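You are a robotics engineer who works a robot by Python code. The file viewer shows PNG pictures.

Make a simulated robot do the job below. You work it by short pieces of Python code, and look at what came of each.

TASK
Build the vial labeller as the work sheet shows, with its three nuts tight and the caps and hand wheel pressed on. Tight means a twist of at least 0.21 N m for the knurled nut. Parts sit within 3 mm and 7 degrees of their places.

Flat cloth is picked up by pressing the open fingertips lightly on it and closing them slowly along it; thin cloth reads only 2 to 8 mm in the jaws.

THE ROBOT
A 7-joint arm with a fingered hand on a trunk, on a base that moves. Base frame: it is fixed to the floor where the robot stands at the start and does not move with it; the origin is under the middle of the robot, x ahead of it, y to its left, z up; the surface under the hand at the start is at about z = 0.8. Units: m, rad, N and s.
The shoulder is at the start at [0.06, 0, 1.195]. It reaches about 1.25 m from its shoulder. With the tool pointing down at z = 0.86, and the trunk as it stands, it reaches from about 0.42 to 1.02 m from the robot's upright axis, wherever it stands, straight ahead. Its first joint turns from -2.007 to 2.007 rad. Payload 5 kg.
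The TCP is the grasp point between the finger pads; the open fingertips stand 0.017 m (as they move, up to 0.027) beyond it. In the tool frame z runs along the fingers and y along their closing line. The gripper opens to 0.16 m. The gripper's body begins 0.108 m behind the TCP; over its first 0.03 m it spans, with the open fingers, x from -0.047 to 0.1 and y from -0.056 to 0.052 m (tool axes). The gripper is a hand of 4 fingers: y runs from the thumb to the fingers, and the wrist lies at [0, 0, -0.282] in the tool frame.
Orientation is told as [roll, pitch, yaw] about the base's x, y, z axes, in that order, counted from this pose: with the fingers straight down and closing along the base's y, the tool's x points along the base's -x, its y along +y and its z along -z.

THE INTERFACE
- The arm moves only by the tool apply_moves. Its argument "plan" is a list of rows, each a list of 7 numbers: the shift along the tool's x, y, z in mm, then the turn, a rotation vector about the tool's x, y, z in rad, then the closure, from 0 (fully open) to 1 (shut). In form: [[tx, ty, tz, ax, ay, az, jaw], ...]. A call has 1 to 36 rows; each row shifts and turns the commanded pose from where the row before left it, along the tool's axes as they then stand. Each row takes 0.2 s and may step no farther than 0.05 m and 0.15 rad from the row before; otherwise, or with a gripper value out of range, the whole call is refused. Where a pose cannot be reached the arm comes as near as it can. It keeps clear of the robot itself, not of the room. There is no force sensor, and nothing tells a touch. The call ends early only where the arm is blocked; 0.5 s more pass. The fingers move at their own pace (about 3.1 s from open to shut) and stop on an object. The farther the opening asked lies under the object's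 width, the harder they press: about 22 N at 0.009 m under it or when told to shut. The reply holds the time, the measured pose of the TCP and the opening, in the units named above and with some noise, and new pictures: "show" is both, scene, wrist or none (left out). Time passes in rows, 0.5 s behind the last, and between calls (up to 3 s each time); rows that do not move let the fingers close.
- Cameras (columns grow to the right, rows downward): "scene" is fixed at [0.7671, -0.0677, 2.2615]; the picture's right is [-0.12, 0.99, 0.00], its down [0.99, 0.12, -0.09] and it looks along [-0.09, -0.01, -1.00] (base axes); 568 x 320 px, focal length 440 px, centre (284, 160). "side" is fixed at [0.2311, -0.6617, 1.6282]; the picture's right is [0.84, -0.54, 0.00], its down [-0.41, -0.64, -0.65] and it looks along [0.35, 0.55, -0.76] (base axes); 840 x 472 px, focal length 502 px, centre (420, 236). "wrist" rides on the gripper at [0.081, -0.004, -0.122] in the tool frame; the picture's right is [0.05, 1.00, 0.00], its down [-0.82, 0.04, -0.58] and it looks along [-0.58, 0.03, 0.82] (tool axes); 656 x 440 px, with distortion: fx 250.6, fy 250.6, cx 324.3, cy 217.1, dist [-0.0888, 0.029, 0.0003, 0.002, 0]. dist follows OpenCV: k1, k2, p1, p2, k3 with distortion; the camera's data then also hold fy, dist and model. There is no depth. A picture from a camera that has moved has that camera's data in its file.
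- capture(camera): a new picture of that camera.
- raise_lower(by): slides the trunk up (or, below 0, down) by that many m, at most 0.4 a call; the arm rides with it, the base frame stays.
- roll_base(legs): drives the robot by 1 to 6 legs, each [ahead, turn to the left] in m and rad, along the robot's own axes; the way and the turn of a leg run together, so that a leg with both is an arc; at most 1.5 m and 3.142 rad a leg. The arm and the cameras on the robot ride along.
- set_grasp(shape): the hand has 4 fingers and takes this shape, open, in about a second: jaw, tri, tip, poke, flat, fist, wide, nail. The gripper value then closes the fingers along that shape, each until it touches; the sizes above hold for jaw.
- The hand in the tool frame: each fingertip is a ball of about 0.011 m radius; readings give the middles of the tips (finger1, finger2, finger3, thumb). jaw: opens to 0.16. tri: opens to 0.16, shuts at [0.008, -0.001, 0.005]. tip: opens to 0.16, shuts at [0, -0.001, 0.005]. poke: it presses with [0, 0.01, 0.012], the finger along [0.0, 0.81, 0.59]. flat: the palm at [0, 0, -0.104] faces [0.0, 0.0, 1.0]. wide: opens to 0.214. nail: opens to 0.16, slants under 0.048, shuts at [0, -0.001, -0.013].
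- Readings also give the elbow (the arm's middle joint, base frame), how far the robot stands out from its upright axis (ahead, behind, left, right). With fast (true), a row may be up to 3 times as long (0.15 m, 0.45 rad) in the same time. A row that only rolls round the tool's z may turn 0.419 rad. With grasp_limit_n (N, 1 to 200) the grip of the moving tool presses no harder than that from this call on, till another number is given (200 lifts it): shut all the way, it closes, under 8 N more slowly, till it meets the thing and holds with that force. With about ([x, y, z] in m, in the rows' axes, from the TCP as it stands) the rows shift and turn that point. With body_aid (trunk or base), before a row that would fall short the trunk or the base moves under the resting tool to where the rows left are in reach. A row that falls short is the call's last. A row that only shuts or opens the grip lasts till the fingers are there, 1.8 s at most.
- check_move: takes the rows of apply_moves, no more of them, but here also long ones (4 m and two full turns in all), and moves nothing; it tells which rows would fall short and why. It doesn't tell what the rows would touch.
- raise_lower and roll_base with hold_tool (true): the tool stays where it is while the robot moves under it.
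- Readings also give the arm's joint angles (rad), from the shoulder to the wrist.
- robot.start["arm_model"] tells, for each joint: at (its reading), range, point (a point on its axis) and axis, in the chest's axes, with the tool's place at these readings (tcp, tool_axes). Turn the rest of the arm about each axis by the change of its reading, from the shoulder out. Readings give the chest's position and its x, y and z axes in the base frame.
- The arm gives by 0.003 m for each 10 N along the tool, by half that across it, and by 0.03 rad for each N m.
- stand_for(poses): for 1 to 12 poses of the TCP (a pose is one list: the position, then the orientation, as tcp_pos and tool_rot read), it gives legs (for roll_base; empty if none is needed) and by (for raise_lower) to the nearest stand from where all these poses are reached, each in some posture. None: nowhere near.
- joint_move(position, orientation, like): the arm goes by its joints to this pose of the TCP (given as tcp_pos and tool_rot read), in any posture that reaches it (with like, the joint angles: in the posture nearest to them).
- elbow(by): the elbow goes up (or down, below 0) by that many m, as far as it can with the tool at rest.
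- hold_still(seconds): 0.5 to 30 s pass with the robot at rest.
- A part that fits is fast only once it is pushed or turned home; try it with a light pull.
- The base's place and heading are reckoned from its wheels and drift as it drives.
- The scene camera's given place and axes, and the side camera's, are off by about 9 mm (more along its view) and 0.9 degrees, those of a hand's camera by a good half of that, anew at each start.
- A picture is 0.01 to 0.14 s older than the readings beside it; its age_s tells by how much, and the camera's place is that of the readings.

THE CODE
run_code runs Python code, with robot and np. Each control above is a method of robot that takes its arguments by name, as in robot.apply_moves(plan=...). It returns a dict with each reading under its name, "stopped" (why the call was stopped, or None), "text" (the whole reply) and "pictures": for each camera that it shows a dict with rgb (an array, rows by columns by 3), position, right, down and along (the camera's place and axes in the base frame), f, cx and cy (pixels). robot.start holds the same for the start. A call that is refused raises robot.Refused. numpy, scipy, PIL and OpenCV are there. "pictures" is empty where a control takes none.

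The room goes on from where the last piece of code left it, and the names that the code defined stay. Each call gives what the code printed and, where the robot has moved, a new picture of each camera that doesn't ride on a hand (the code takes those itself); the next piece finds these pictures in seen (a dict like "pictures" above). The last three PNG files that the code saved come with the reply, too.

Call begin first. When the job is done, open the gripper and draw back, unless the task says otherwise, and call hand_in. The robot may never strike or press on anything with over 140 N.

Request:
begin()

```text
The code runs in /workdir/runs/start0.
time_s: 0.0
tcp_pos: [0.6789, -0.2301, 1.0643]
tool_rot: [0.001, -0.001, 0.001]
finger_gap: 0.1598
shape: jaw
fingertips: [[0.0297, 0.0904, 0.0068], [0.0001, 0.0896, 0.0072], [-0.0298, 0.0896, 0.0075], [0.0, -0.0916, 0.0047]]
joint angles: [0.644, 0.534, 0.382, 1.765, -0.244, 0.89, -1.726]
elbow: [0.2968, -0.1605, 1.6039]
trunk travel left (down, up): [-0.55, 0.44]
robot x, y, heading: [-0.0007, 0.0012, -0.004]
stands out: [0.738, 0.31, 0.35, 0.35]
chest position: [0.0001, 0.0009, 1.195]
chest axes: [[1.0, 0.0, -0.0001], [0.0, 1.0, 0.0], [0.0001, 0.0, 1.0]]
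at 0 s; pictures: scene, side
```

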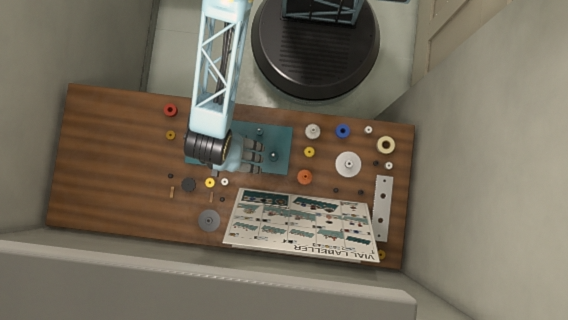

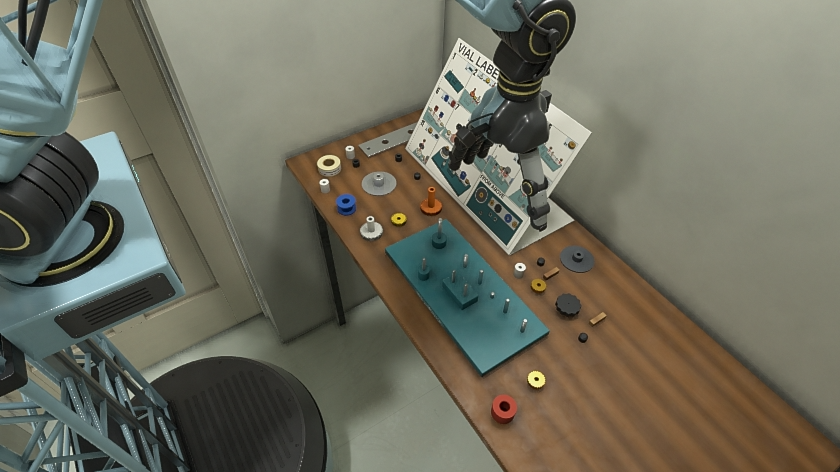

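```python
import json, os
print({k:v for k,v in robot.start.items() if k not in('pictures','text')})
r=robot.capture(camera='wrist')
print(r.keys()); print(r['text'])
p=r['pictures']['wrist']
print({k:v for k,v in p.items() if k!='rgb'})
from PIL import Image
Image.fromarray(p['rgb']).save('w.png')
print(os.getcwd(), os.listdir('.'))
```

```text
{'stopped': None, 'time_s': 0.0, 'tcp_pos': [0.6789, -0.2301, 1.0643], 'tool_rot': [0.001, -0.001, 0.001], 'finger_gap': 0.1598, 'shape': 'jaw', 'fingertips': [[0.0297, 0.0904, 0.0068], [0.0001, 0.0896, 0.0072], [-0.0298, 0.0896, 0.0075], [0.0, -0.0916, 0.0047]], 'joint angles': [0.644, 0.534, 0.382, 1.765, -0.244, 0.89, -1.726], 'elbow': [0.2968, -0.1605, 1.6039], 'trunk travel left (down, up)': [-0.55, 0.44], 'robot x, y, heading': [-0.0007, 0.0012, -0.004], 'stands out': [0.738, 0.31, 0.35, 0.35], 'chest position': [0.0001, 0.0009, 1.195], 'chest axes': [[1.0, 0.0, -0.0001], [0.0, 1.0, 0.0], [0.0001, 0.0, 1.0]], 'arm_model': {'at': [0.64333, 0.53372, 0.38135, 1.76488, -0.24504, 0.88959, -1.72543], 'range': [[-1.95477, 1.95477], [-0.31416, 2.70526], [-2.56563, 2.56563], [0.03491, 2.56563], [-2.86234, 2.86234], [-2.00713, 2.00713], [-3.00197, 3.00197]], 'point': [[0.0599, 0.0, -0.0999], [0.0599, 0.0001, 0.0001], [0.1209, -0.0456, 0.129], [0.3003, -0.1601, 0.4095], [0.438, -0.1922, 0.3492], [0.6786, -0.2295, 0.152], [0.6787, -0.2295, 0.082]], 'axis': [[0.0001, 0.0, -1.0], [0.5999, 0.8001, 0.0], [0.407, -0.3052, 0.861], [0.3004, 0.9348, 0.1893], [0.7679, -0.1193, -0.6294], [0.1541, 0.988, 0.0008], [0.0005, 0.0008, -1.0]], 'slides': [False, False, False, False, False, False, False], 'tcp': [0.6788, -0.2293, -0.1297], 'tool_axes': [[-1.0, 0.0, -0.0005], [0.0, 1.0, 0.0008], [0.0005, 0.0008, -1.0]]}}
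dict_keys(['stopped', 'text', 'taken', 'pictures'])
taken
{'position': array([ 0.5986, -0.2332,  1.1874]), 'right': array([-0.0509,  0.9987,  0.0014]), 'down': array([0.8146, 0.0407, 0.5786]), 'along': array([ 0.5778,  0.0307, -0.8156]), 'f': 250.6, 'cx': 324.3, 'cy': 217.1, 'fy': 250.6, 'dist': array([-0.0888,  0.029 ,  0.0003,  0.002 ,  0.    ]), 'model': 'radial', 'age_s': 0.124}
/workdir/runs/start0 ['now.json', '.link', '.new', '.mark', 'w.png', '.shown', 'printed.txt', 'pics']
at 0 s; pictures: w.png
```

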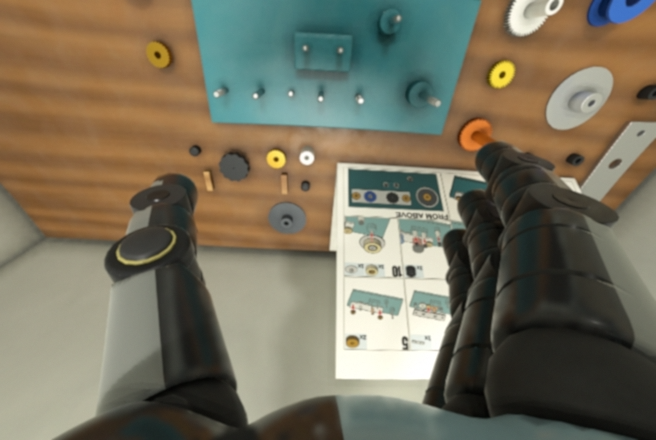

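```python
lib = r'''
import numpy as np, cv2, json, os, pickle
from PIL import Image
from scipy.spatial.transform import Rotation as Rot
R0=np.diag([-1.,1.,-1.])
def rpy2R(rpy): return Rot.from_euler('xyz',rpy).as_matrix()@R0
def R2rpy(R): return Rot.from_matrix(R@R0.T).as_euler('xyz')
def up(img,s,interp=cv2.INTER_CUBIC): return cv2.resize(img,None,fx=s,fy=s,interpolation=interp)
def save(name,img): Image.fromarray(np.ascontiguousarray(img)).save(name)
def crop(img,x0,y0,x1,y1,s=3): return up(img[max(0,y0):y1,max(0,x0):x1],s)
'''
open('lib.py','w').write(lib); exec(lib)
s=robot.start['pictures']
print({k:{a:b for a,b in v.items() if a!='rgb'} for k,v in s.items()})
save('a.png',crop(s['side']['rgb'],270,20,640,260,4))
save('b.png',crop(s['side']['rgb'],370,200,640,440,4))
save('c.png',crop(s['scene']['rgb'],140,80,430,280,5))
print(os.listdir('pics'))
```

```text
{'scene': {'position': array([ 0.7671, -0.0677,  2.2615]), 'right': array([-0.1191,  0.9929,  0.    ]), 'down': array([ 0.9885,  0.1186, -0.0936]), 'along': array([-0.0929, -0.0111, -0.9956]), 'f': 439.6, 'cx': 284.0, 'cy': 160.0, 'age_s': 0.108}, 'wrist': {'position': array([ 0.5986, -0.2332,  1.1874]), 'right': array([-0.0509,  0.9987,  0.0014]), 'down': array([0.8146, 0.0407, 0.5786]), 'along': array([ 0.5778,  0.0307, -0.8156]), 'f': 250.6, 'cx': 324.3, 'cy': 217.1, 'fy': 250.6, 'dist': array([-0.0888,  0.029 ,  0.0003,  0.002 ,  0.    ]), 'model': 'radial', 'age_s': 0.124}, 'side': {'position': array([ 0.2311, -0.6617,  1.6282]), 'right': array([ 0.8402, -0.5423,  0.    ]), 'down': array([-0.4106, -0.6361, -0.6533]), 'along': array([ 0.3543,  0.5489, -0.7571]), 'f': 501.7, 'cx': 420.0, 'cy': 236.0, 'age_s': 0.123}}
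['001_scene.png', '000_scene.png', '000_wrist.json', '000_scene.json', '001_side.png', '001_side.json', '000_wrist.png', '002_wrist.png', '002_wrist.json', '000_side.json', '001_scene.json', '000_side.png']
at 0 s; pictures: a.png, b.png, c.png
```

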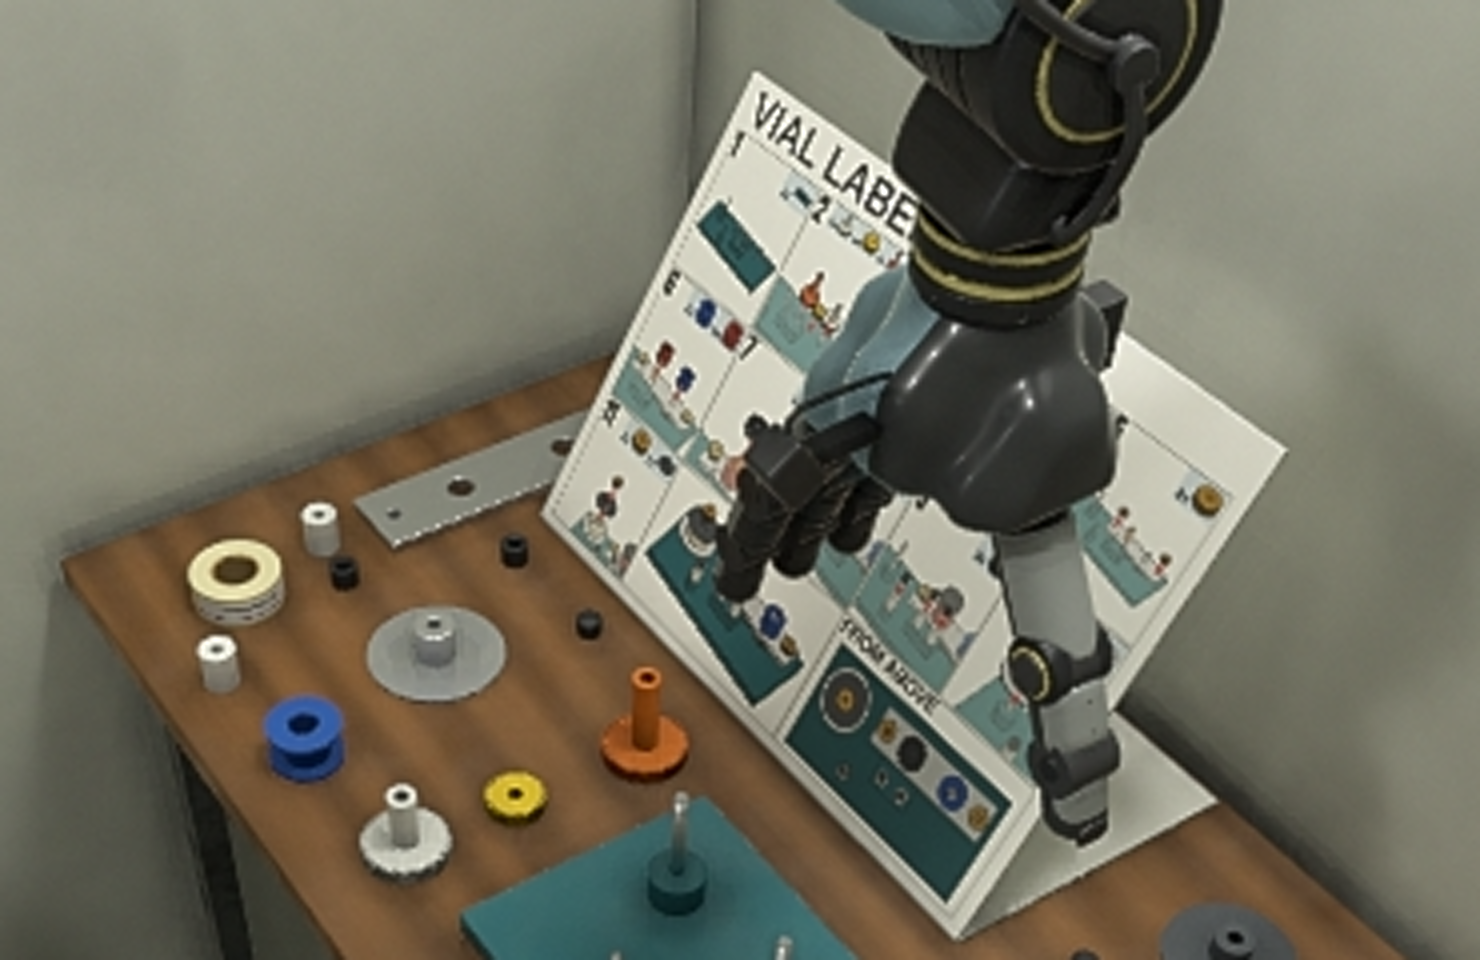

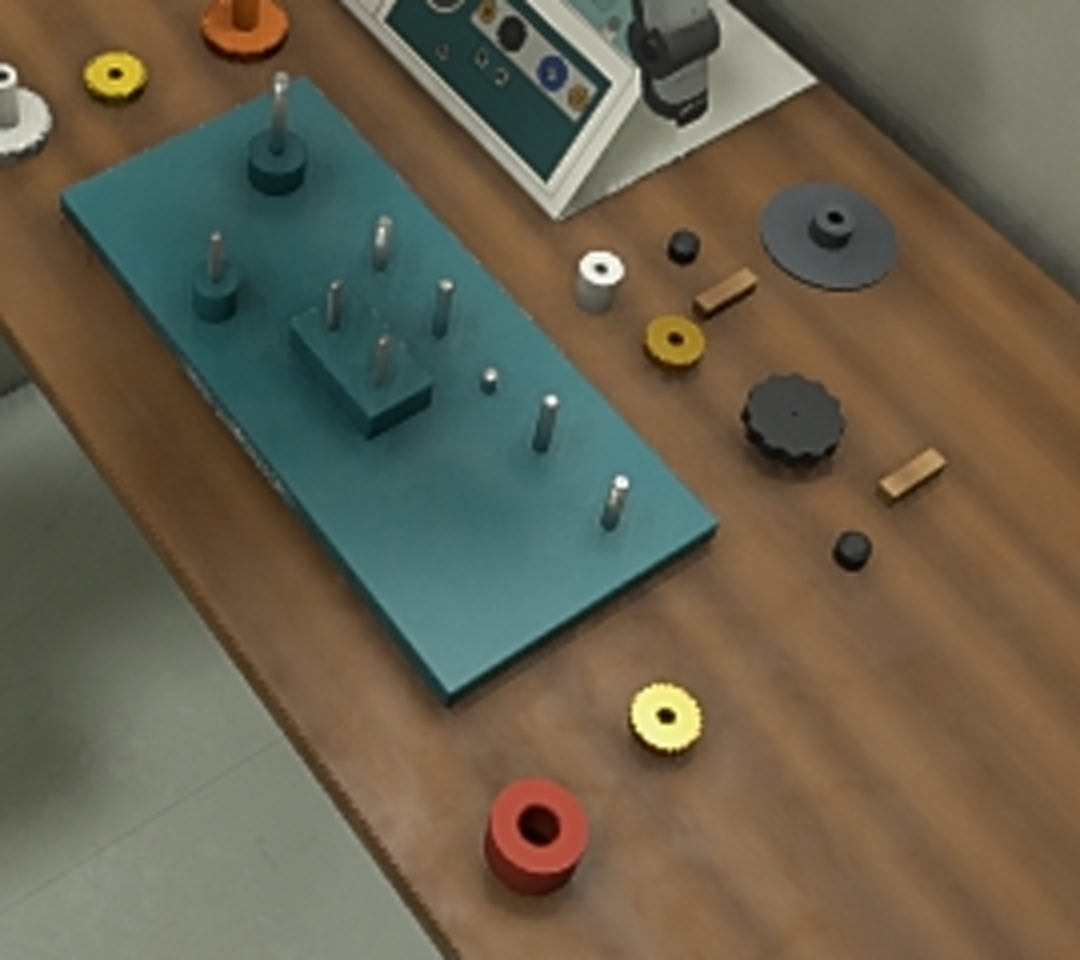

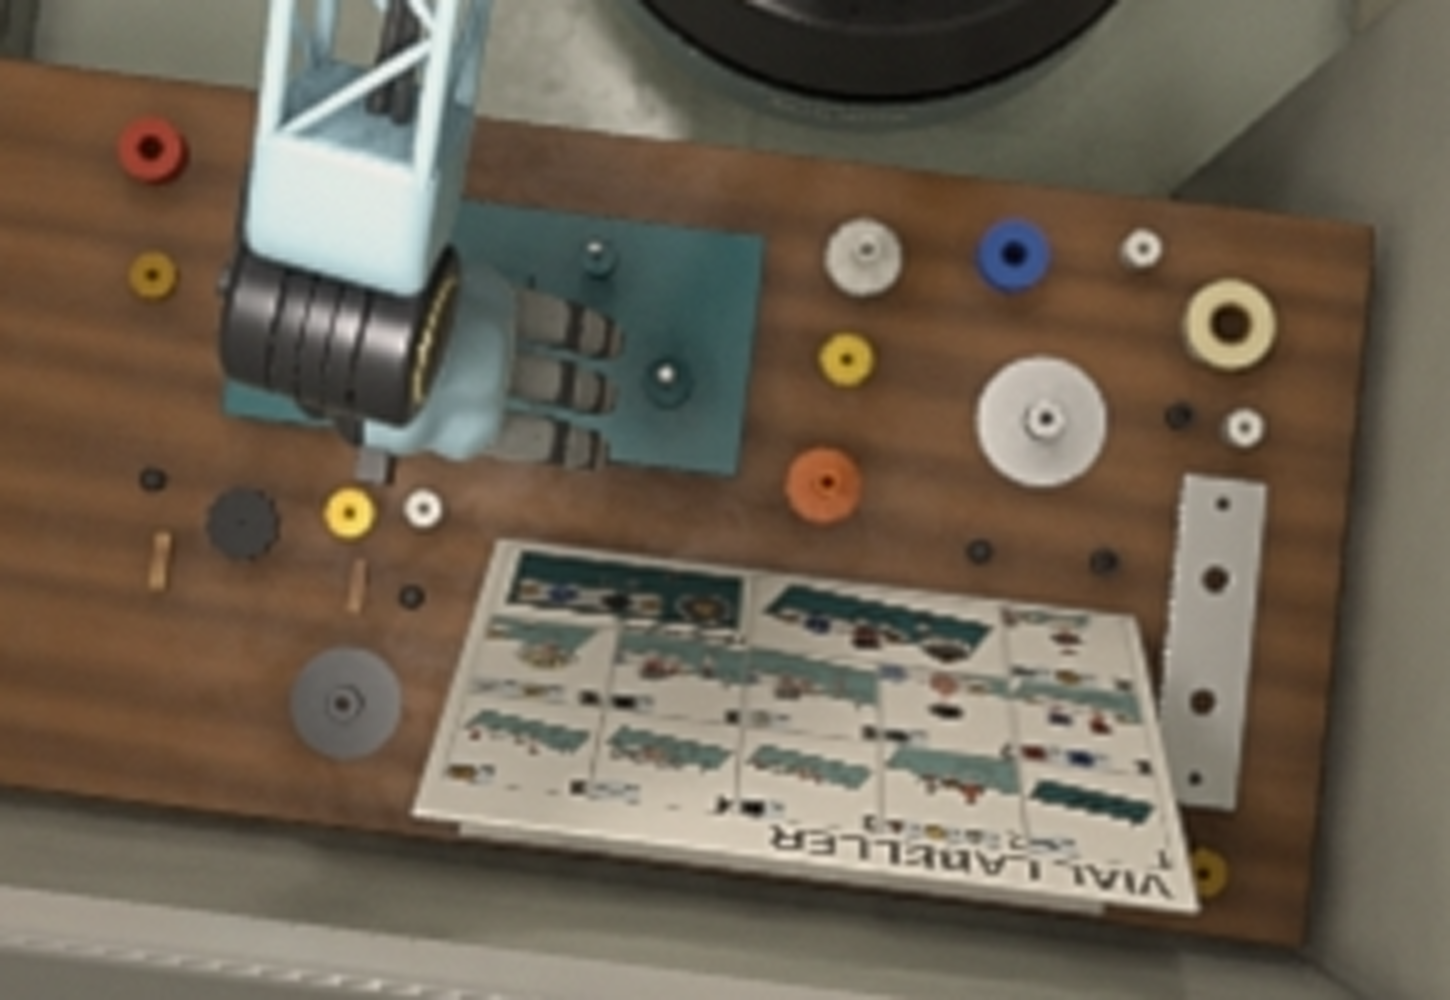

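```python
lib2 = r'''
def camK(p):
    K=np.array([[p['f'],0,p['cx']],[0,p.get('fy',p['f']),p['cy']],[0,0,1.]])
    d=np.array(p.get('dist',np.zeros(5)),float)
    return K,d
def camR(p):
    M=np.array([p['right'],p['down'],p['along']]).T
    U,S,Vt=np.linalg.svd(M); return U@Vt
def ray(p,uv):
    K,d=camK(p)
    n=cv2.undistortPointsIter(np.array(uv,float).reshape(-1,1,2),K,d,None,None,(3,100,1e-10)).reshape(-1,2)
    v=np.c_[n,np.ones(len(n))]@camR(p).T
    v/=np.linalg.norm(v,axis=1,keepdims=True)
    return v if np.ndim(uv)>1 else v[0]
def onz(p,uv,z):
    v=ray(p,uv); c=np.array(p['position'])
    t=(z-c[2])/v[...,2]
    return c+v*(t[...,None] if np.ndim(uv)>1 else t)
def proj(p,X):
    K,d=camK(p); X1=np.atleast_2d(np.array(X,float))
    Y=(X1-np.array(p['position']))@camR(p)
    x=Y[:,0]/Y[:,2]; y=Y[:,1]/Y[:,2]; r2=x*x+y*y
    k=1+d[0]*r2+d[1]*r2*r2+d[4]*r2**3
    xd=x*k+2*d[2]*x*y+d[3]*(r2+2*x*x); yd=y*k+d[2]*(r2+2*y*y)+2*d[3]*x*y
    uv=np.c_[K[0,0]*xd+K[0,2],K[1,1]*yd+K[1,2]]
    return uv if np.ndim(X)>1 else uv[0]
def tri(obs):
    A=np.zeros((3,3));b=np.zeros(3)
    for p,uv in obs:
        v=ray(p,uv);M=np.eye(3)-np.outer(v,v);A+=M;b+=M@np.array(p['position'])
    X=np.linalg.solve(A,b)
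    return X,[np.round(proj(p,X)-np.array(uv),1) for p,uv in obs]
'''
open('lib.py','a').write(lib2); exec(lib2)
np.set_printoptions(precision=4,suppress=True,linewidth=160)
sc=s['scene'];sd=s['side']
A=lambda x,y:(270+x/4,20+y/4)
B=lambda x,y:(370+x/4,200+y/4)
C=lambda x,y:(140+x/5,80+y/5)
for n,a,c in [('sheet TL',A(755,72),C(1198,910)),('TR',A(1288,450),C(414,813)),('BL',A(542,512),C(1135,615)),('BR',A(958,938),C(498,540)),
 ('tablecorner',A(62,562),C(1373,228)),('plate1',B(62,195),C(763,237)),('plate2',B(303,77),C(738,472)),('plate3',B(717,525),C(224,412)),
 ('red',B(538,825),C(150,148)),('nutA',B(666,716),C(152,274)),('wheel',B(794,413),C(241,523)),('roll',A(236,570),C(1230,324)),('blue',A(304,723),C(1014,254)),
 ('orange',A(647,678),C(827,483)),('whitegear',A(401,796),C(867,250)),('ygear',A(515,794),C(846,359))]:
    print(n,tri([(sd,a),(sc,c)]))
```

```text
sheet TL (array([0.898 , 0.2078, 1.0554]), [array([0.1, 0. ]), array([ 0., -0.])])
TR (array([ 0.8941, -0.2152,  1.0632]), [array([2.1, 0.1]), array([ 1.1, -0.8])])
BL (array([0.742 , 0.2025, 0.8087]), [array([-1. , -0.1]), array([-0.5,  0.6])])
BR (array([ 0.7404, -0.2168,  0.816 ]), [array([0.6, 0.1]), array([ 0.3, -0.2])])
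tablecorner (array([0.4674, 0.3358, 0.7998]), [array([-2. , -0.4]), array([-0.9,  1.2])])
plate1 (array([ 0.525 , -0.0701,  0.8278]), [array([-1.3, -0.2]), array([-0.6,  0.6])])
plate2 (array([ 0.6797, -0.0674,  0.8238]), [array([-0.7, -0.1]), array([-0.3,  0.3])])
plate3 (array([ 0.6785, -0.4026,  0.8315]), [array([1.4, 0.2]), array([ 0.6, -0.4])])
red (array([ 0.5151, -0.4708,  0.8512]), [array([0.9, 0.2]), array([ 0.3, -0.2])])
nutA (array([ 0.5949, -0.4607,  0.8379]), [array([1.3, 0.2]), array([ 0.6, -0.4])])
wheel (array([ 0.7482, -0.3796,  0.8353]), [array([2. , 0.3]), array([ 1. , -0.6])])
roll (array([0.5466, 0.2416, 0.8242]), [array([-1.7, -0.3]), array([-0.8,  1. ])])
blue (array([0.5183, 0.0946, 0.8326]), [array([-1.7, -0.2]), array([-0.7,  0.9])])
orange (array([ 0.6818, -0.0098,  0.8657]), [array([-0.2, -0. ]), array([-0.1,  0.1])])
whitegear (array([ 0.5296, -0.002 ,  0.8535]), [array([-1.2, -0.2]), array([-0.5,  0.6])])
ygear (array([ 0.597 , -0.0055,  0.8186]), [array([-0.8, -0.1]), array([-0.4,  0.4])])
at 0 s; pictures: none, as the robot has not moved
```

```python
lib3 = r'''
class S: pass
if 'st' not in globals():
    st=S(); st.p=np.array(robot.start['tcp_pos']); st.R=rpy2R(robot.start['tool_rot']); st.jaw=0.; st.r=robot.start; st.log=[]; st.shots=[]
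def upd(r):
    st.r=r; st.mp=np.array(r['tcp_pos']); st.mR=rpy2R(r['tool_rot']); st.log.append({k:v for k,v in r.items() if k not in('pictures','text')})
    if r.get('stopped'): print('STOPPED:',r['stopped'])
    return r
def sync(): st.p=st.mp.copy(); st.R=st.mR.copy()
def info(tag=''):
    r=st.r
    print(tag,'t=%.1f'%r['time_s'],'pos',st.mp,'rpy',np.array(r['tool_rot']),'err mm',np.round((st.mp-st.p)*1e3,1),'rot err',np.round(Rot.from_matrix(st.mR@st.R.T).as_rotvec(),3),'gap',r['finger_gap'])
def mkrows(p0,Ra,j0,p1,Rb,j1,step=0.03,astep=0.1,n=None):
    rv=Rot.from_matrix(Ra.T@Rb).as_rotvec(); d=np.array(p1)-p0
    if n is None: n=int(max(1,np.ceil(np.linalg.norm(d)/step-1e-9),np.ceil(np.linalg.norm(rv)/astep-1e-9)))
    rows=[];Rc=Ra.copy()
    for i in range(n):
        t=Rc.T@d/n*1e3
        rows.append([*map(float,t),*map(float,rv/n),float(j0+(j1-j0)*(i+1)/n)])
        Rc=Rc@Rot.from_rotvec(rv/n).as_matrix()
    return rows
def send(rows,**kw):
    for i in range(0,len(rows),36):
        ch=rows[i:i+36]
        r=upd(robot.apply_moves(plan=ch,**kw))
        for w in ch:
            st.p=st.p+st.R@np.array(w[:3])/1e3; st.R=st.R@Rot.from_rotvec(w[3:6]).as_matrix(); st.jaw=w[6]
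        if r.get('stopped'):
            print(r['text']); sync(); raise RuntimeError('stopped')
    return r
def go(p=None,R=None,jaw=None,step=0.03,astep=0.1,n=None,wait=0,**kw):
    p=st.p if p is None else np.array(p,float)
    if R is None: R=st.R
    elif np.ndim(R)==1: R=rpy2R(R)
    jaw=st.jaw if jaw is None else jaw
    rows=mkrows(st.p,st.R,jaw,p,R,jaw,step,astep,n)+[[0,0,0,0,0,0,jaw]]*wait
    return send(rows,**kw)
def path(wps,step=0.03,astep=0.1,wait=0,**kw):
    rows=[];p0=st.p;Ra=st.R
    for w in wps:
        p=np.array(w[0],float) if w[0] is not None else p0; R=w[1] if len(w)>1 and w[1] is not None else Ra
        if np.ndim(R)==1: R=rpy2R(R)
        rows+=mkrows(p0,Ra,st.jaw,p,R,st.jaw,w[2] if len(w)>2 else step,astep); p0=p;Ra=R
    return send(rows+[[0,0,0,0,0,0,st.jaw]]*wait,**kw)
def chk(p,R=None):
    if R is None: R=st.R
    elif np.ndim(R)==1: R=rpy2R(R)
    rows=mkrows(st.p,st.R,st.jaw,np.array(p,float),R,st.jaw,0.045,0.14)
    return robot.check_move(plan=rows[:36])['text']
def hold(t=0.5): return upd(robot.hold_still(seconds=t))
def cap(cam='wrist',n=1):
    ps=[robot.capture(camera=cam)['pictures'][cam] for i in range(n)]
    p=dict(ps[0])
    if n>1:
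        p['rgb']=np.clip(np.mean([q['rgb'].astype(float) for q in ps],0)+.5,0,255).astype(np.uint8)
        for k in('position','right','down','along'): p[k]=np.mean([q[k] for q in ps],0)
    p['cmd']=(st.p.copy(),st.R.copy()); p['cam']=cam; p['tips']=np.array(st.r['fingertips']); p['meas']=(st.mp.copy(),st.mR.copy())
    p['id']=len(st.shots); st.shots.append(p); return p
'''
open('lib.py','a').write(lib3); exec(lib3)
hold(); info()
print(chk([0.75,-0.1,0.978],[0,-0.4,0]))
go([0.75,-0.1,0.978],[0,-0.4,0],wait=2); info(); print(st.r['text'])
p1=cap(n=3); save('a.png',up(p1['rgb'][::-1,::-1],2))
```

```text
t=0.5 pos [ 0.679  -0.2301  1.0642] rpy [ 0.001 -0.001  0.001] err mm [ 0.1  0.  -0.1] rot err [0. 0. 0.] gap 0.1598
every row is in reach
fingertips at the last pose, as now bent (base frame): [[0.725, -0.009, 0.961], [0.753, -0.009, 0.972], [0.78, -0.009, 0.984], [0.751, -0.191, 0.975]]
 t=2.5 pos [ 0.7505 -0.1004  0.9797] rpy [-0.002 -0.399  0.001] err mm [ 0.5 -0.4  1.7] rot err [-0.002  0.001  0.   ] gap 0.1598
time_s: 2.5
tcp_pos: [0.7505, -0.1004, 0.9797]
tool_rot: [-0.002, -0.399, 0.001]
finger_gap: 0.1598
shape: jaw
fingertips: [[0.03, 0.0901, 0.0061], [-0.0001, 0.0901, 0.0058], [-0.0296, 0.0901, 0.0061], [0.0, -0.0916, 0.0047]]
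joint angles: [0.379, 0.564, 0.26, 2.005, -0.344, 0.204, -1.433]
elbow: [0.3456, -0.1017, 1.593]
joints allow a turn about the tool's z of: [5.76, -2.269]
trunk travel left (down, up): [-0.55, 0.44]
robot x, y, heading: [-0.0007, 0.0012, -0.004]
stands out: [0.795, 0.31, 0.35, 0.35]
chest position: [-0.0, 0.001, 1.195]
chest axes: [[1.0, 0.0, 0.0], [0.0, 1.0, 0.0], [0.0, 0.0, 1.0]]
at 3 s; pictures: scene, side, a.png
```

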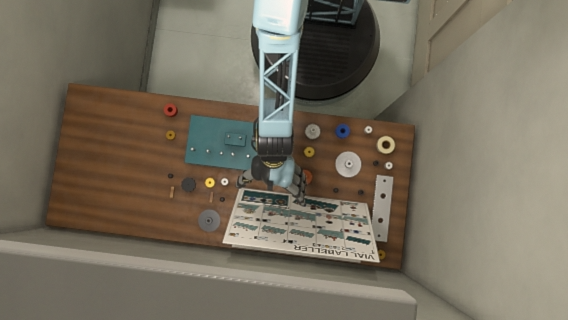

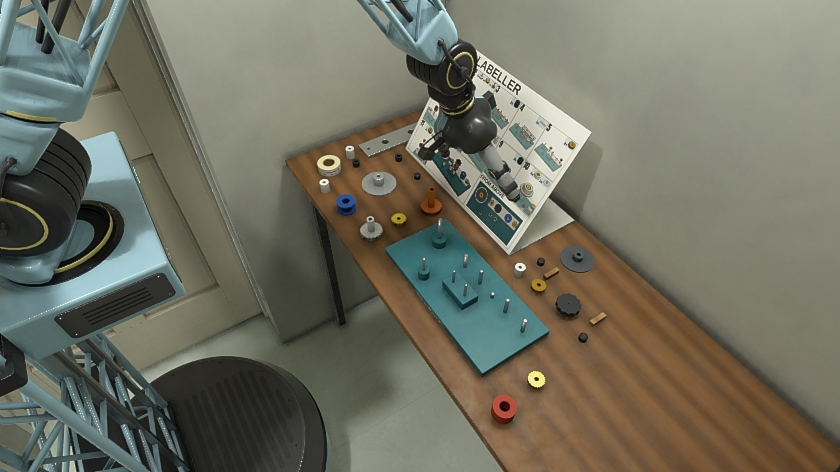

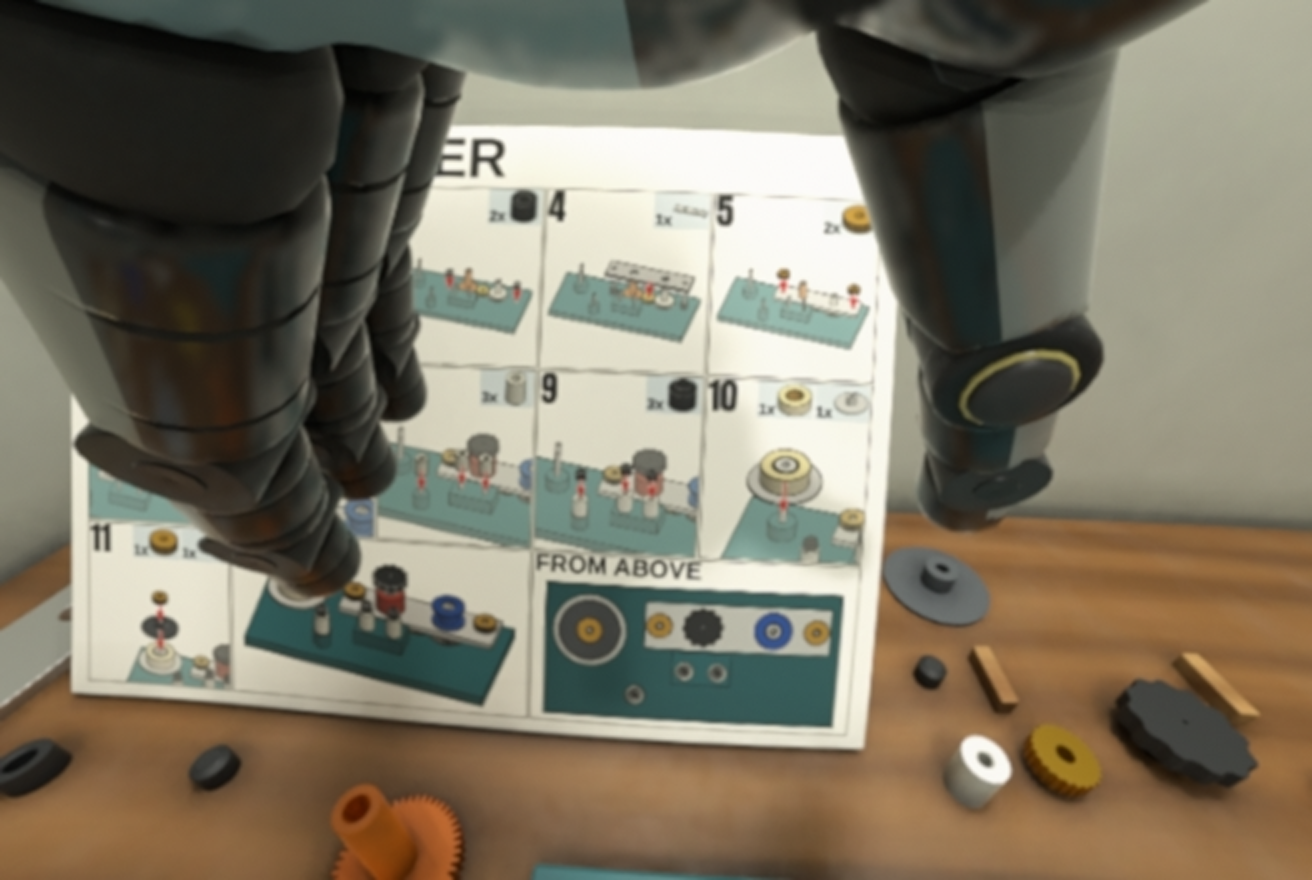

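```python
sO=np.array([0.741,0.205,0.811]); sU=np.array([0.155,0,0.248]); sU/=np.linalg.norm(sU); sN=np.array([-sU[2],0,sU[0]]); sR=np.array([0,-1.,0])
# check BR corner with the wrist view
print(tri([(p1,(655.5-862/2,439.5-748/2)),(sd,A(958,938)),(sc,C(498,540))]))
print(onz(p1,(655.5-862/2,439.5-748/2),0.805), onz(p1,(655.5-73/2,439.5-692/2),0.805))
def rect(p,u0,u1,v0,v1,s=4000):
    us=np.arange(u0,u1,1/s); vs=np.arange(v1,v0,-1/s)
    U,V=np.meshgrid(us,vs); X=sO+U.reshape(-1,1)*sR+V.reshape(-1,1)*sU
    uv=proj(p,X).astype(np.float32).reshape(*U.shape,2)
    return cv2.remap(p['rgb'],uv[...,0],uv[...,1],cv2.INTER_LANCZOS4)
def sheetpose(u,v,d=0.05): return sO+u*sR+v*sU+d*sN
print(chk(sheetpose(0.3,0.25,0.055),[0,-0.95,0]))
path([(sheetpose(0.3,0.22,0.09),[0,-0.6,0]),(sheetpose(0.3,0.25,0.055),[0,-0.95,0])],wait=2); info()
q=cap(n=4); save('a.png',up(q['rgb'][::-1,::-1],2)); save('b.png',rect(q,0.16,0.43,0.12,0.3,5000))
```

```text
(array([ 0.7466, -0.2107,  0.8084]), [array([-10. ,  -7.6]), array([ 0.5, -0.8]), array([2.1, 1.9])])
[ 0.7554 -0.204   0.805 ] [0.7563 0.2139 0.805 ]
every row is in reach
fingertips at the last pose, as now bent (base frame): [[0.815, -0.004, 1.025], [0.832, -0.004, 1.049], [0.849, -0.004, 1.074], [0.83, -0.186, 1.051]]
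 t=4.4 pos [ 0.826  -0.0932  1.0517] rpy [ 0.003 -0.945 -0.003] err mm [-0.9  1.8 -0.4] rot err [ 0.002  0.005 -0.001] gap 0.1598
at 4 s; pictures: scene, side, a.png, b.png
```

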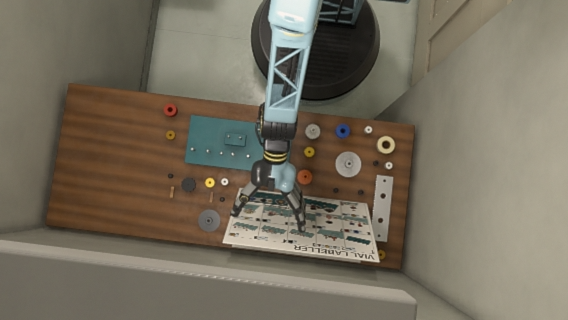

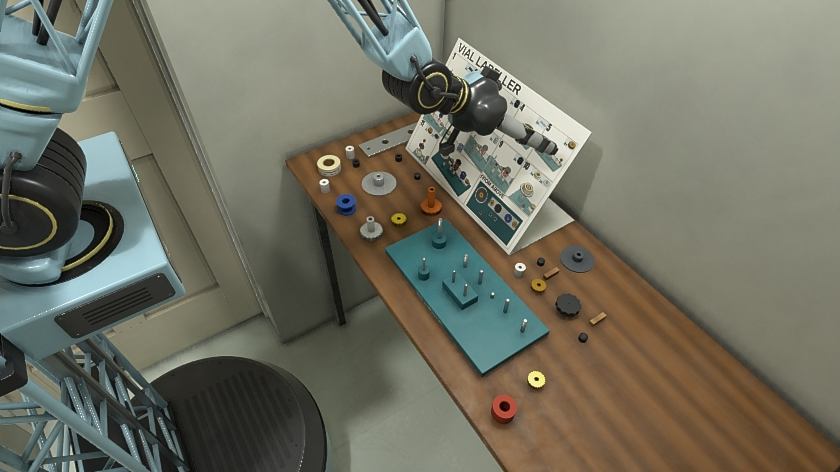

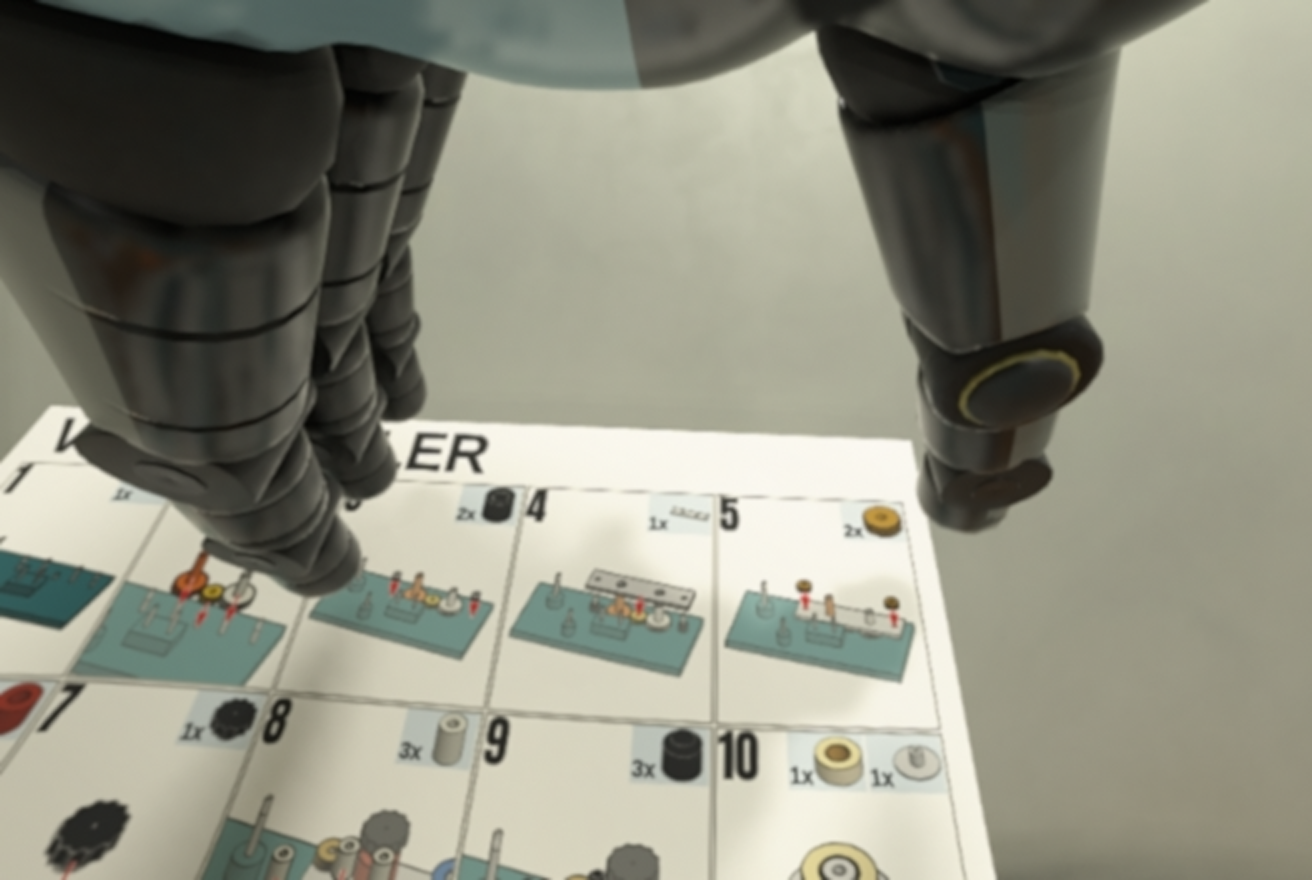

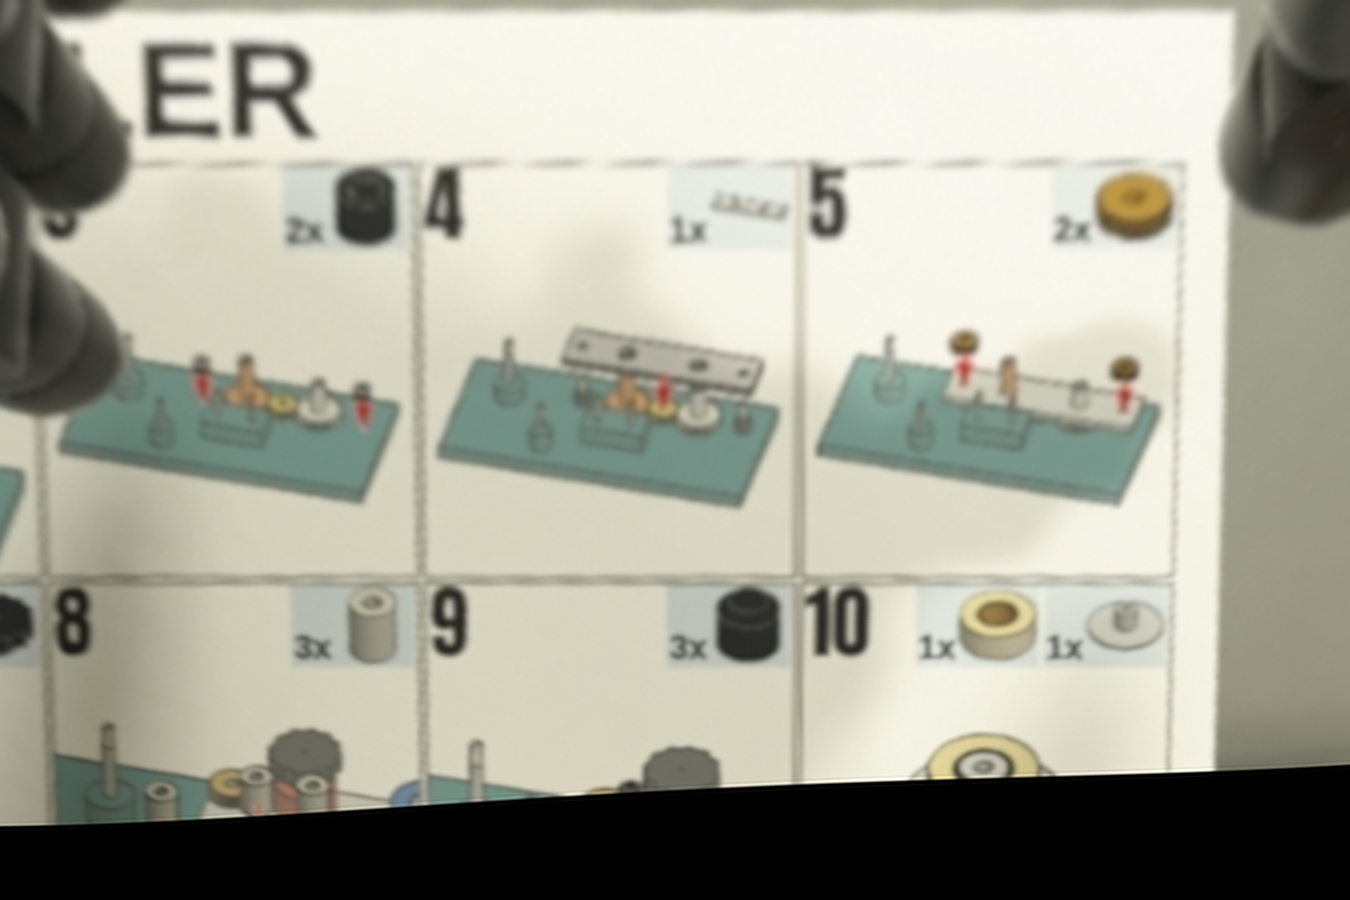

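```python
def sharp(im,s=3,a=1.2):
    f=im.astype(np.float32); return np.clip(f+a*(f-cv2.GaussianBlur(f,(0,0),s)),0,255).astype(np.uint8)
go(sheetpose(0.12,0.26,0.045),[0,-0.95,0],wait=2); info()
q1=cap(n=4); save('a.png',sharp(rect(q1,0.0,0.24,0.14,0.29,5500),4))
go(sheetpose(0.12,0.18,0.045),[0,-0.95,0],wait=2); info()
q2=cap(n=4); save('b.png',sharp(rect(q2,0.0,0.24,0.06,0.21,5500),4))
go(sheetpose(0.3,0.18,0.045),[0,-0.95,0],wait=2); info()
q3=cap(n=4); save('c.png',sharp(rect(q3,0.16,0.42,0.06,0.21,5500),4))
```

```text
t=6.4 pos [0.8406 0.0869 1.0569] rpy [ 0.003 -0.945 -0.005] err mm [-0.   1.9  1.6] rot err [ 0.002  0.005 -0.003] gap 0.1598
 t=7.8 pos [0.7989 0.0858 0.9866] rpy [ 0.001 -0.947 -0.003] err mm [ 0.7  0.8 -0.9] rot err [ 0.001  0.003 -0.002] gap 0.1598
 t=9.7 pos [ 0.7986 -0.0951  0.9885] rpy [ 0.003 -0.947 -0.003] err mm [ 0.4 -0.1  1. ] rot err [ 0.002  0.003 -0.001] gap 0.1598
at 10 s; pictures: scene, side, a.png, b.png, c.png
```

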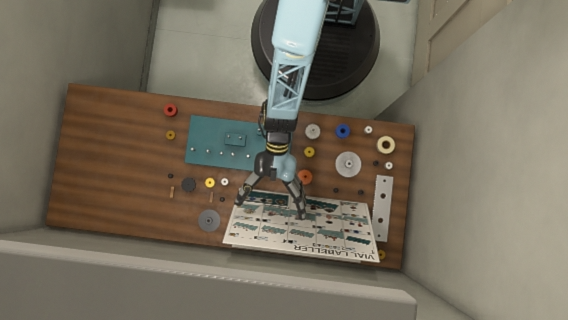

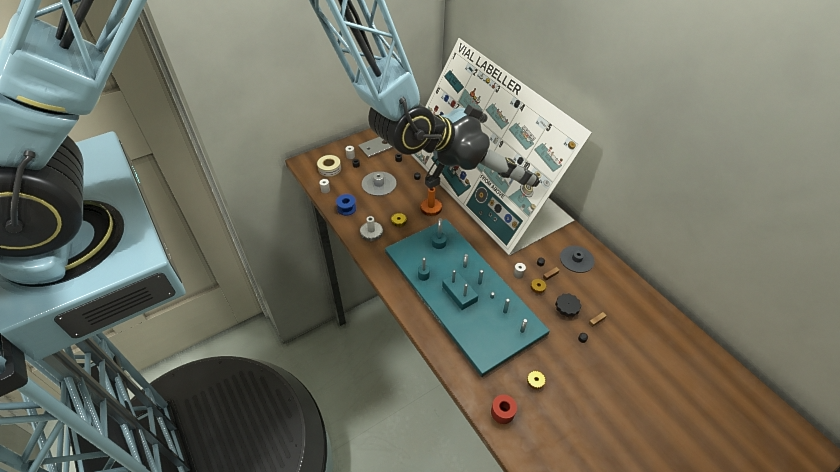

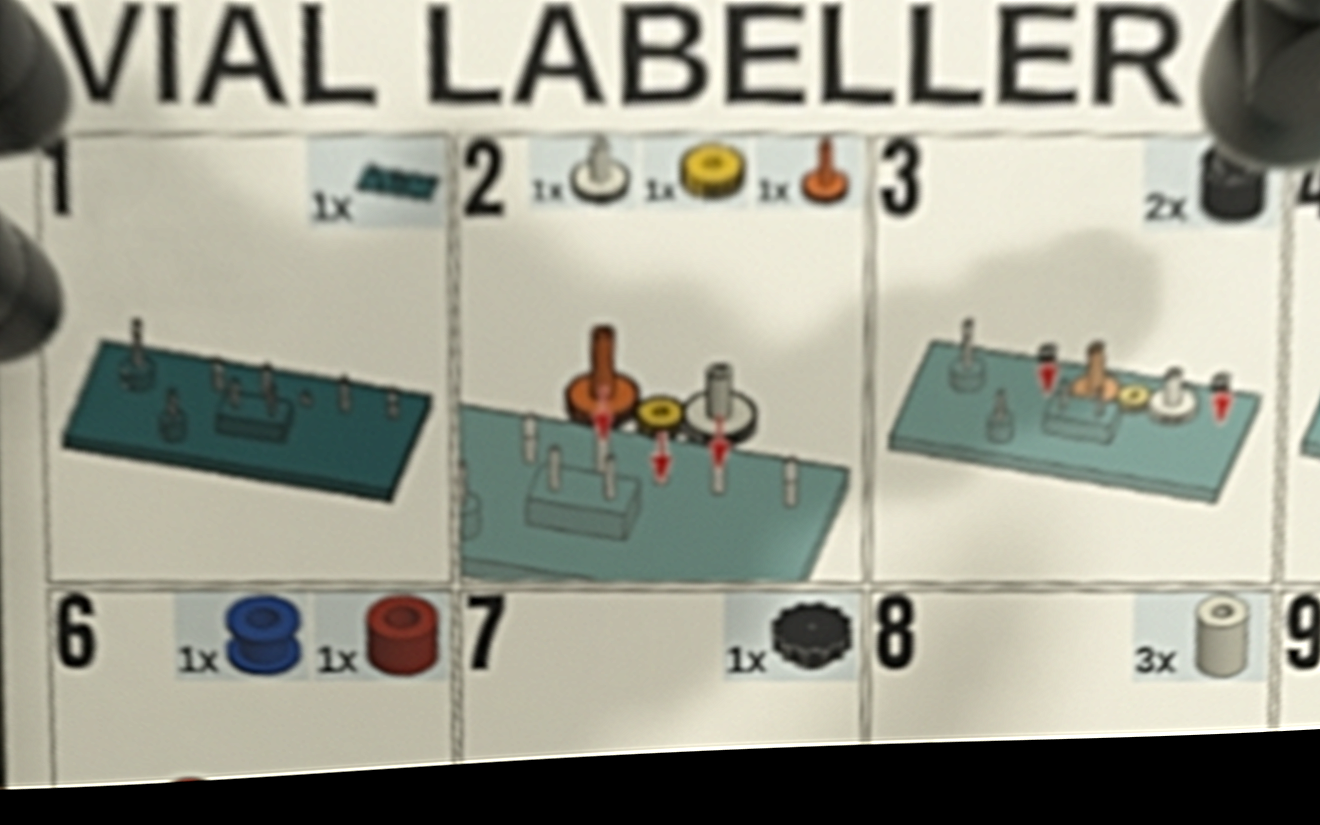

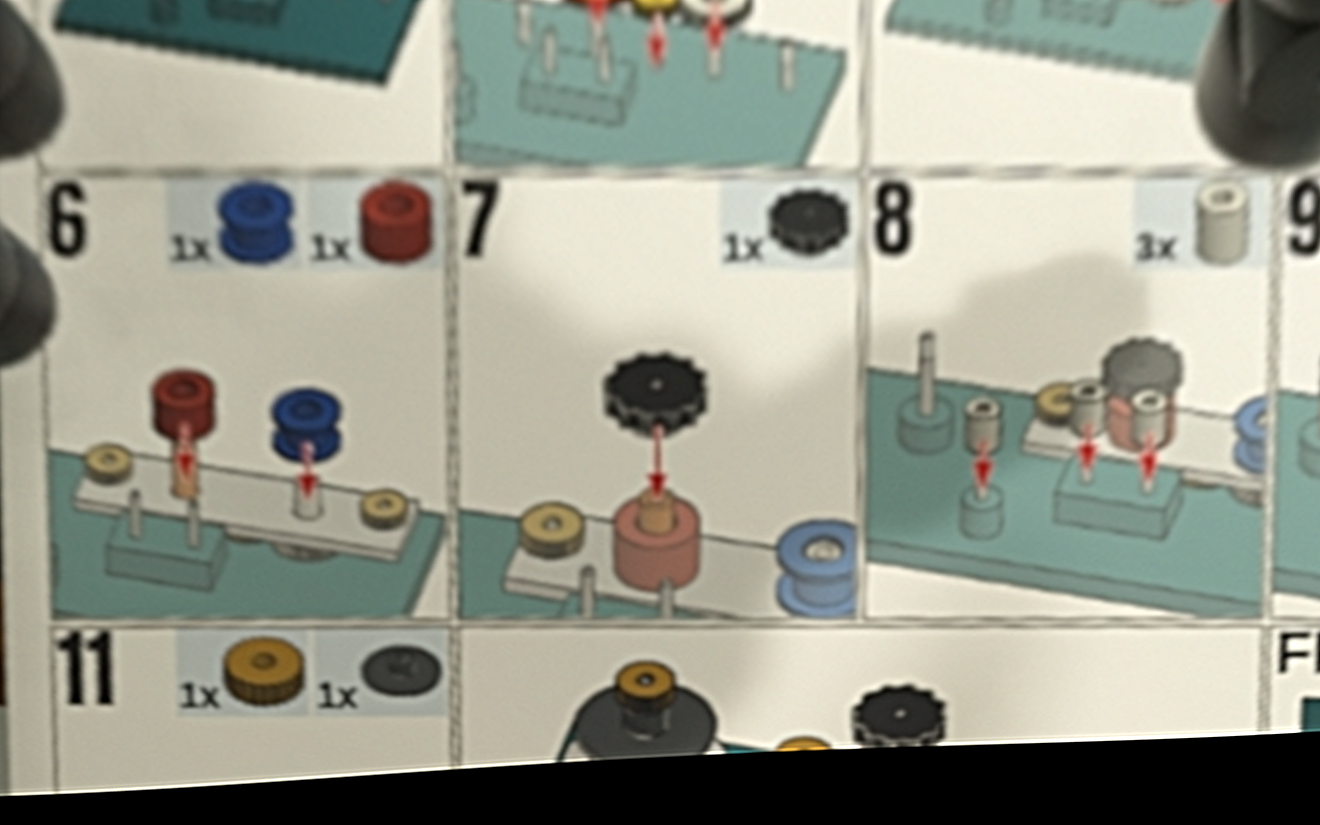

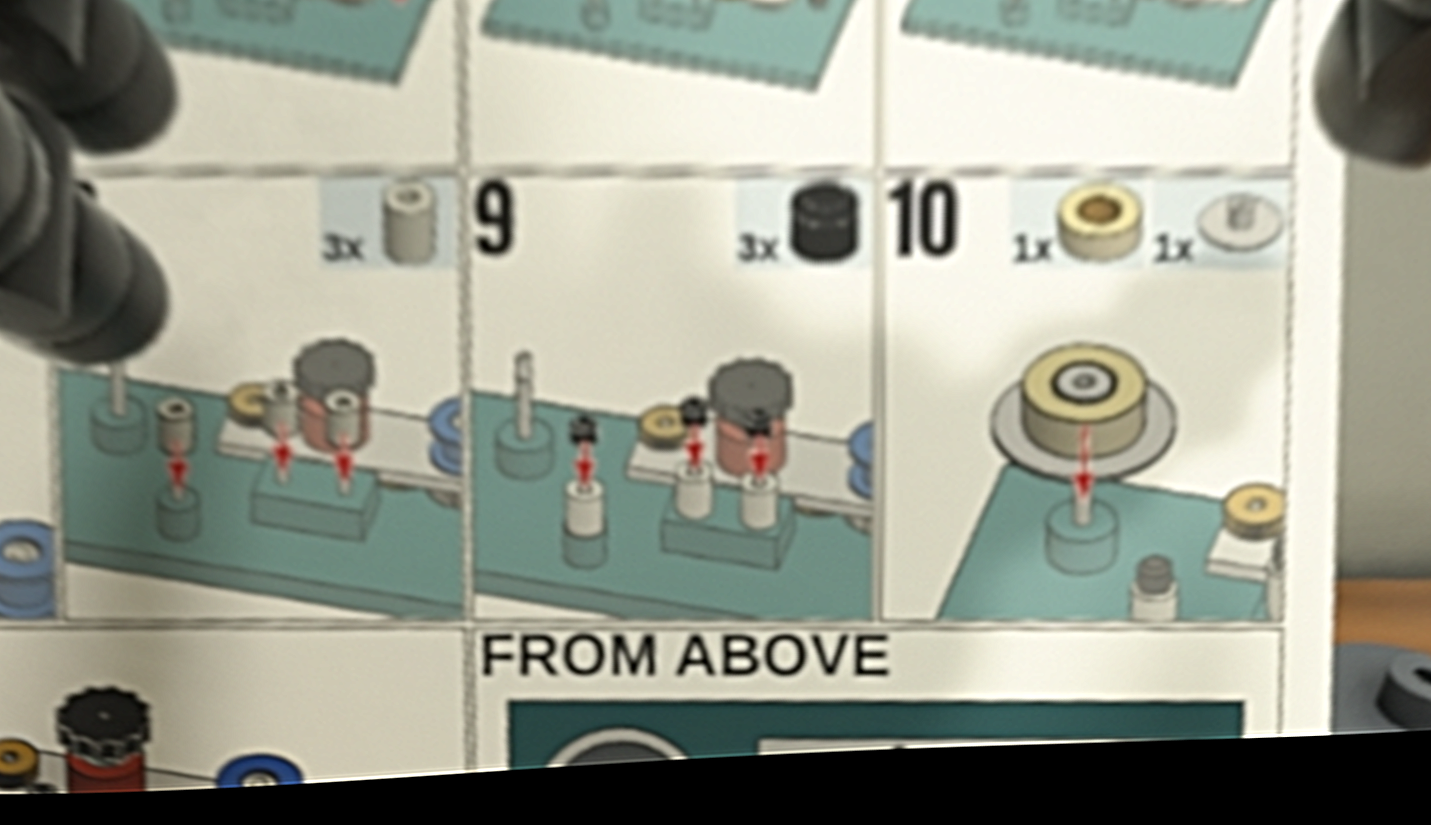

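```python
go(sheetpose(0.3,0.105,0.055),[0,-0.7,0],wait=2); info()
q4=cap(n=4); save('a.png',sharp(rect(q4,0.2,0.42,0.0,0.12,6000),4))
path([(sheetpose(0.3,0.14,0.055),),(sheetpose(0.1,0.14,0.055),),(sheetpose(0.1,0.105,0.055),)],wait=2); info()
q5=cap(n=4); save('b.png',sharp(rect(q5,0.0,0.25,0.0,0.12,6000),4))
save('c.png',up(q5['rgb'][::-1,::-1],2))
```

```text
t=11.1 pos [ 0.7491 -0.0947  0.9301] rpy [ 0.001 -0.699  0.002] err mm [-0.9  0.3  0.9] rot err [0.001 0.001 0.003] gap 0.1598
 t=13.9 pos [0.7494 0.105  0.9286] rpy [ 0.001 -0.703  0.004] err mm [-0.6 -0.  -0.6] rot err [ 0.001 -0.003  0.005] gap 0.1598
at 14 s; pictures: scene, side, a.png, b.png, c.png
```

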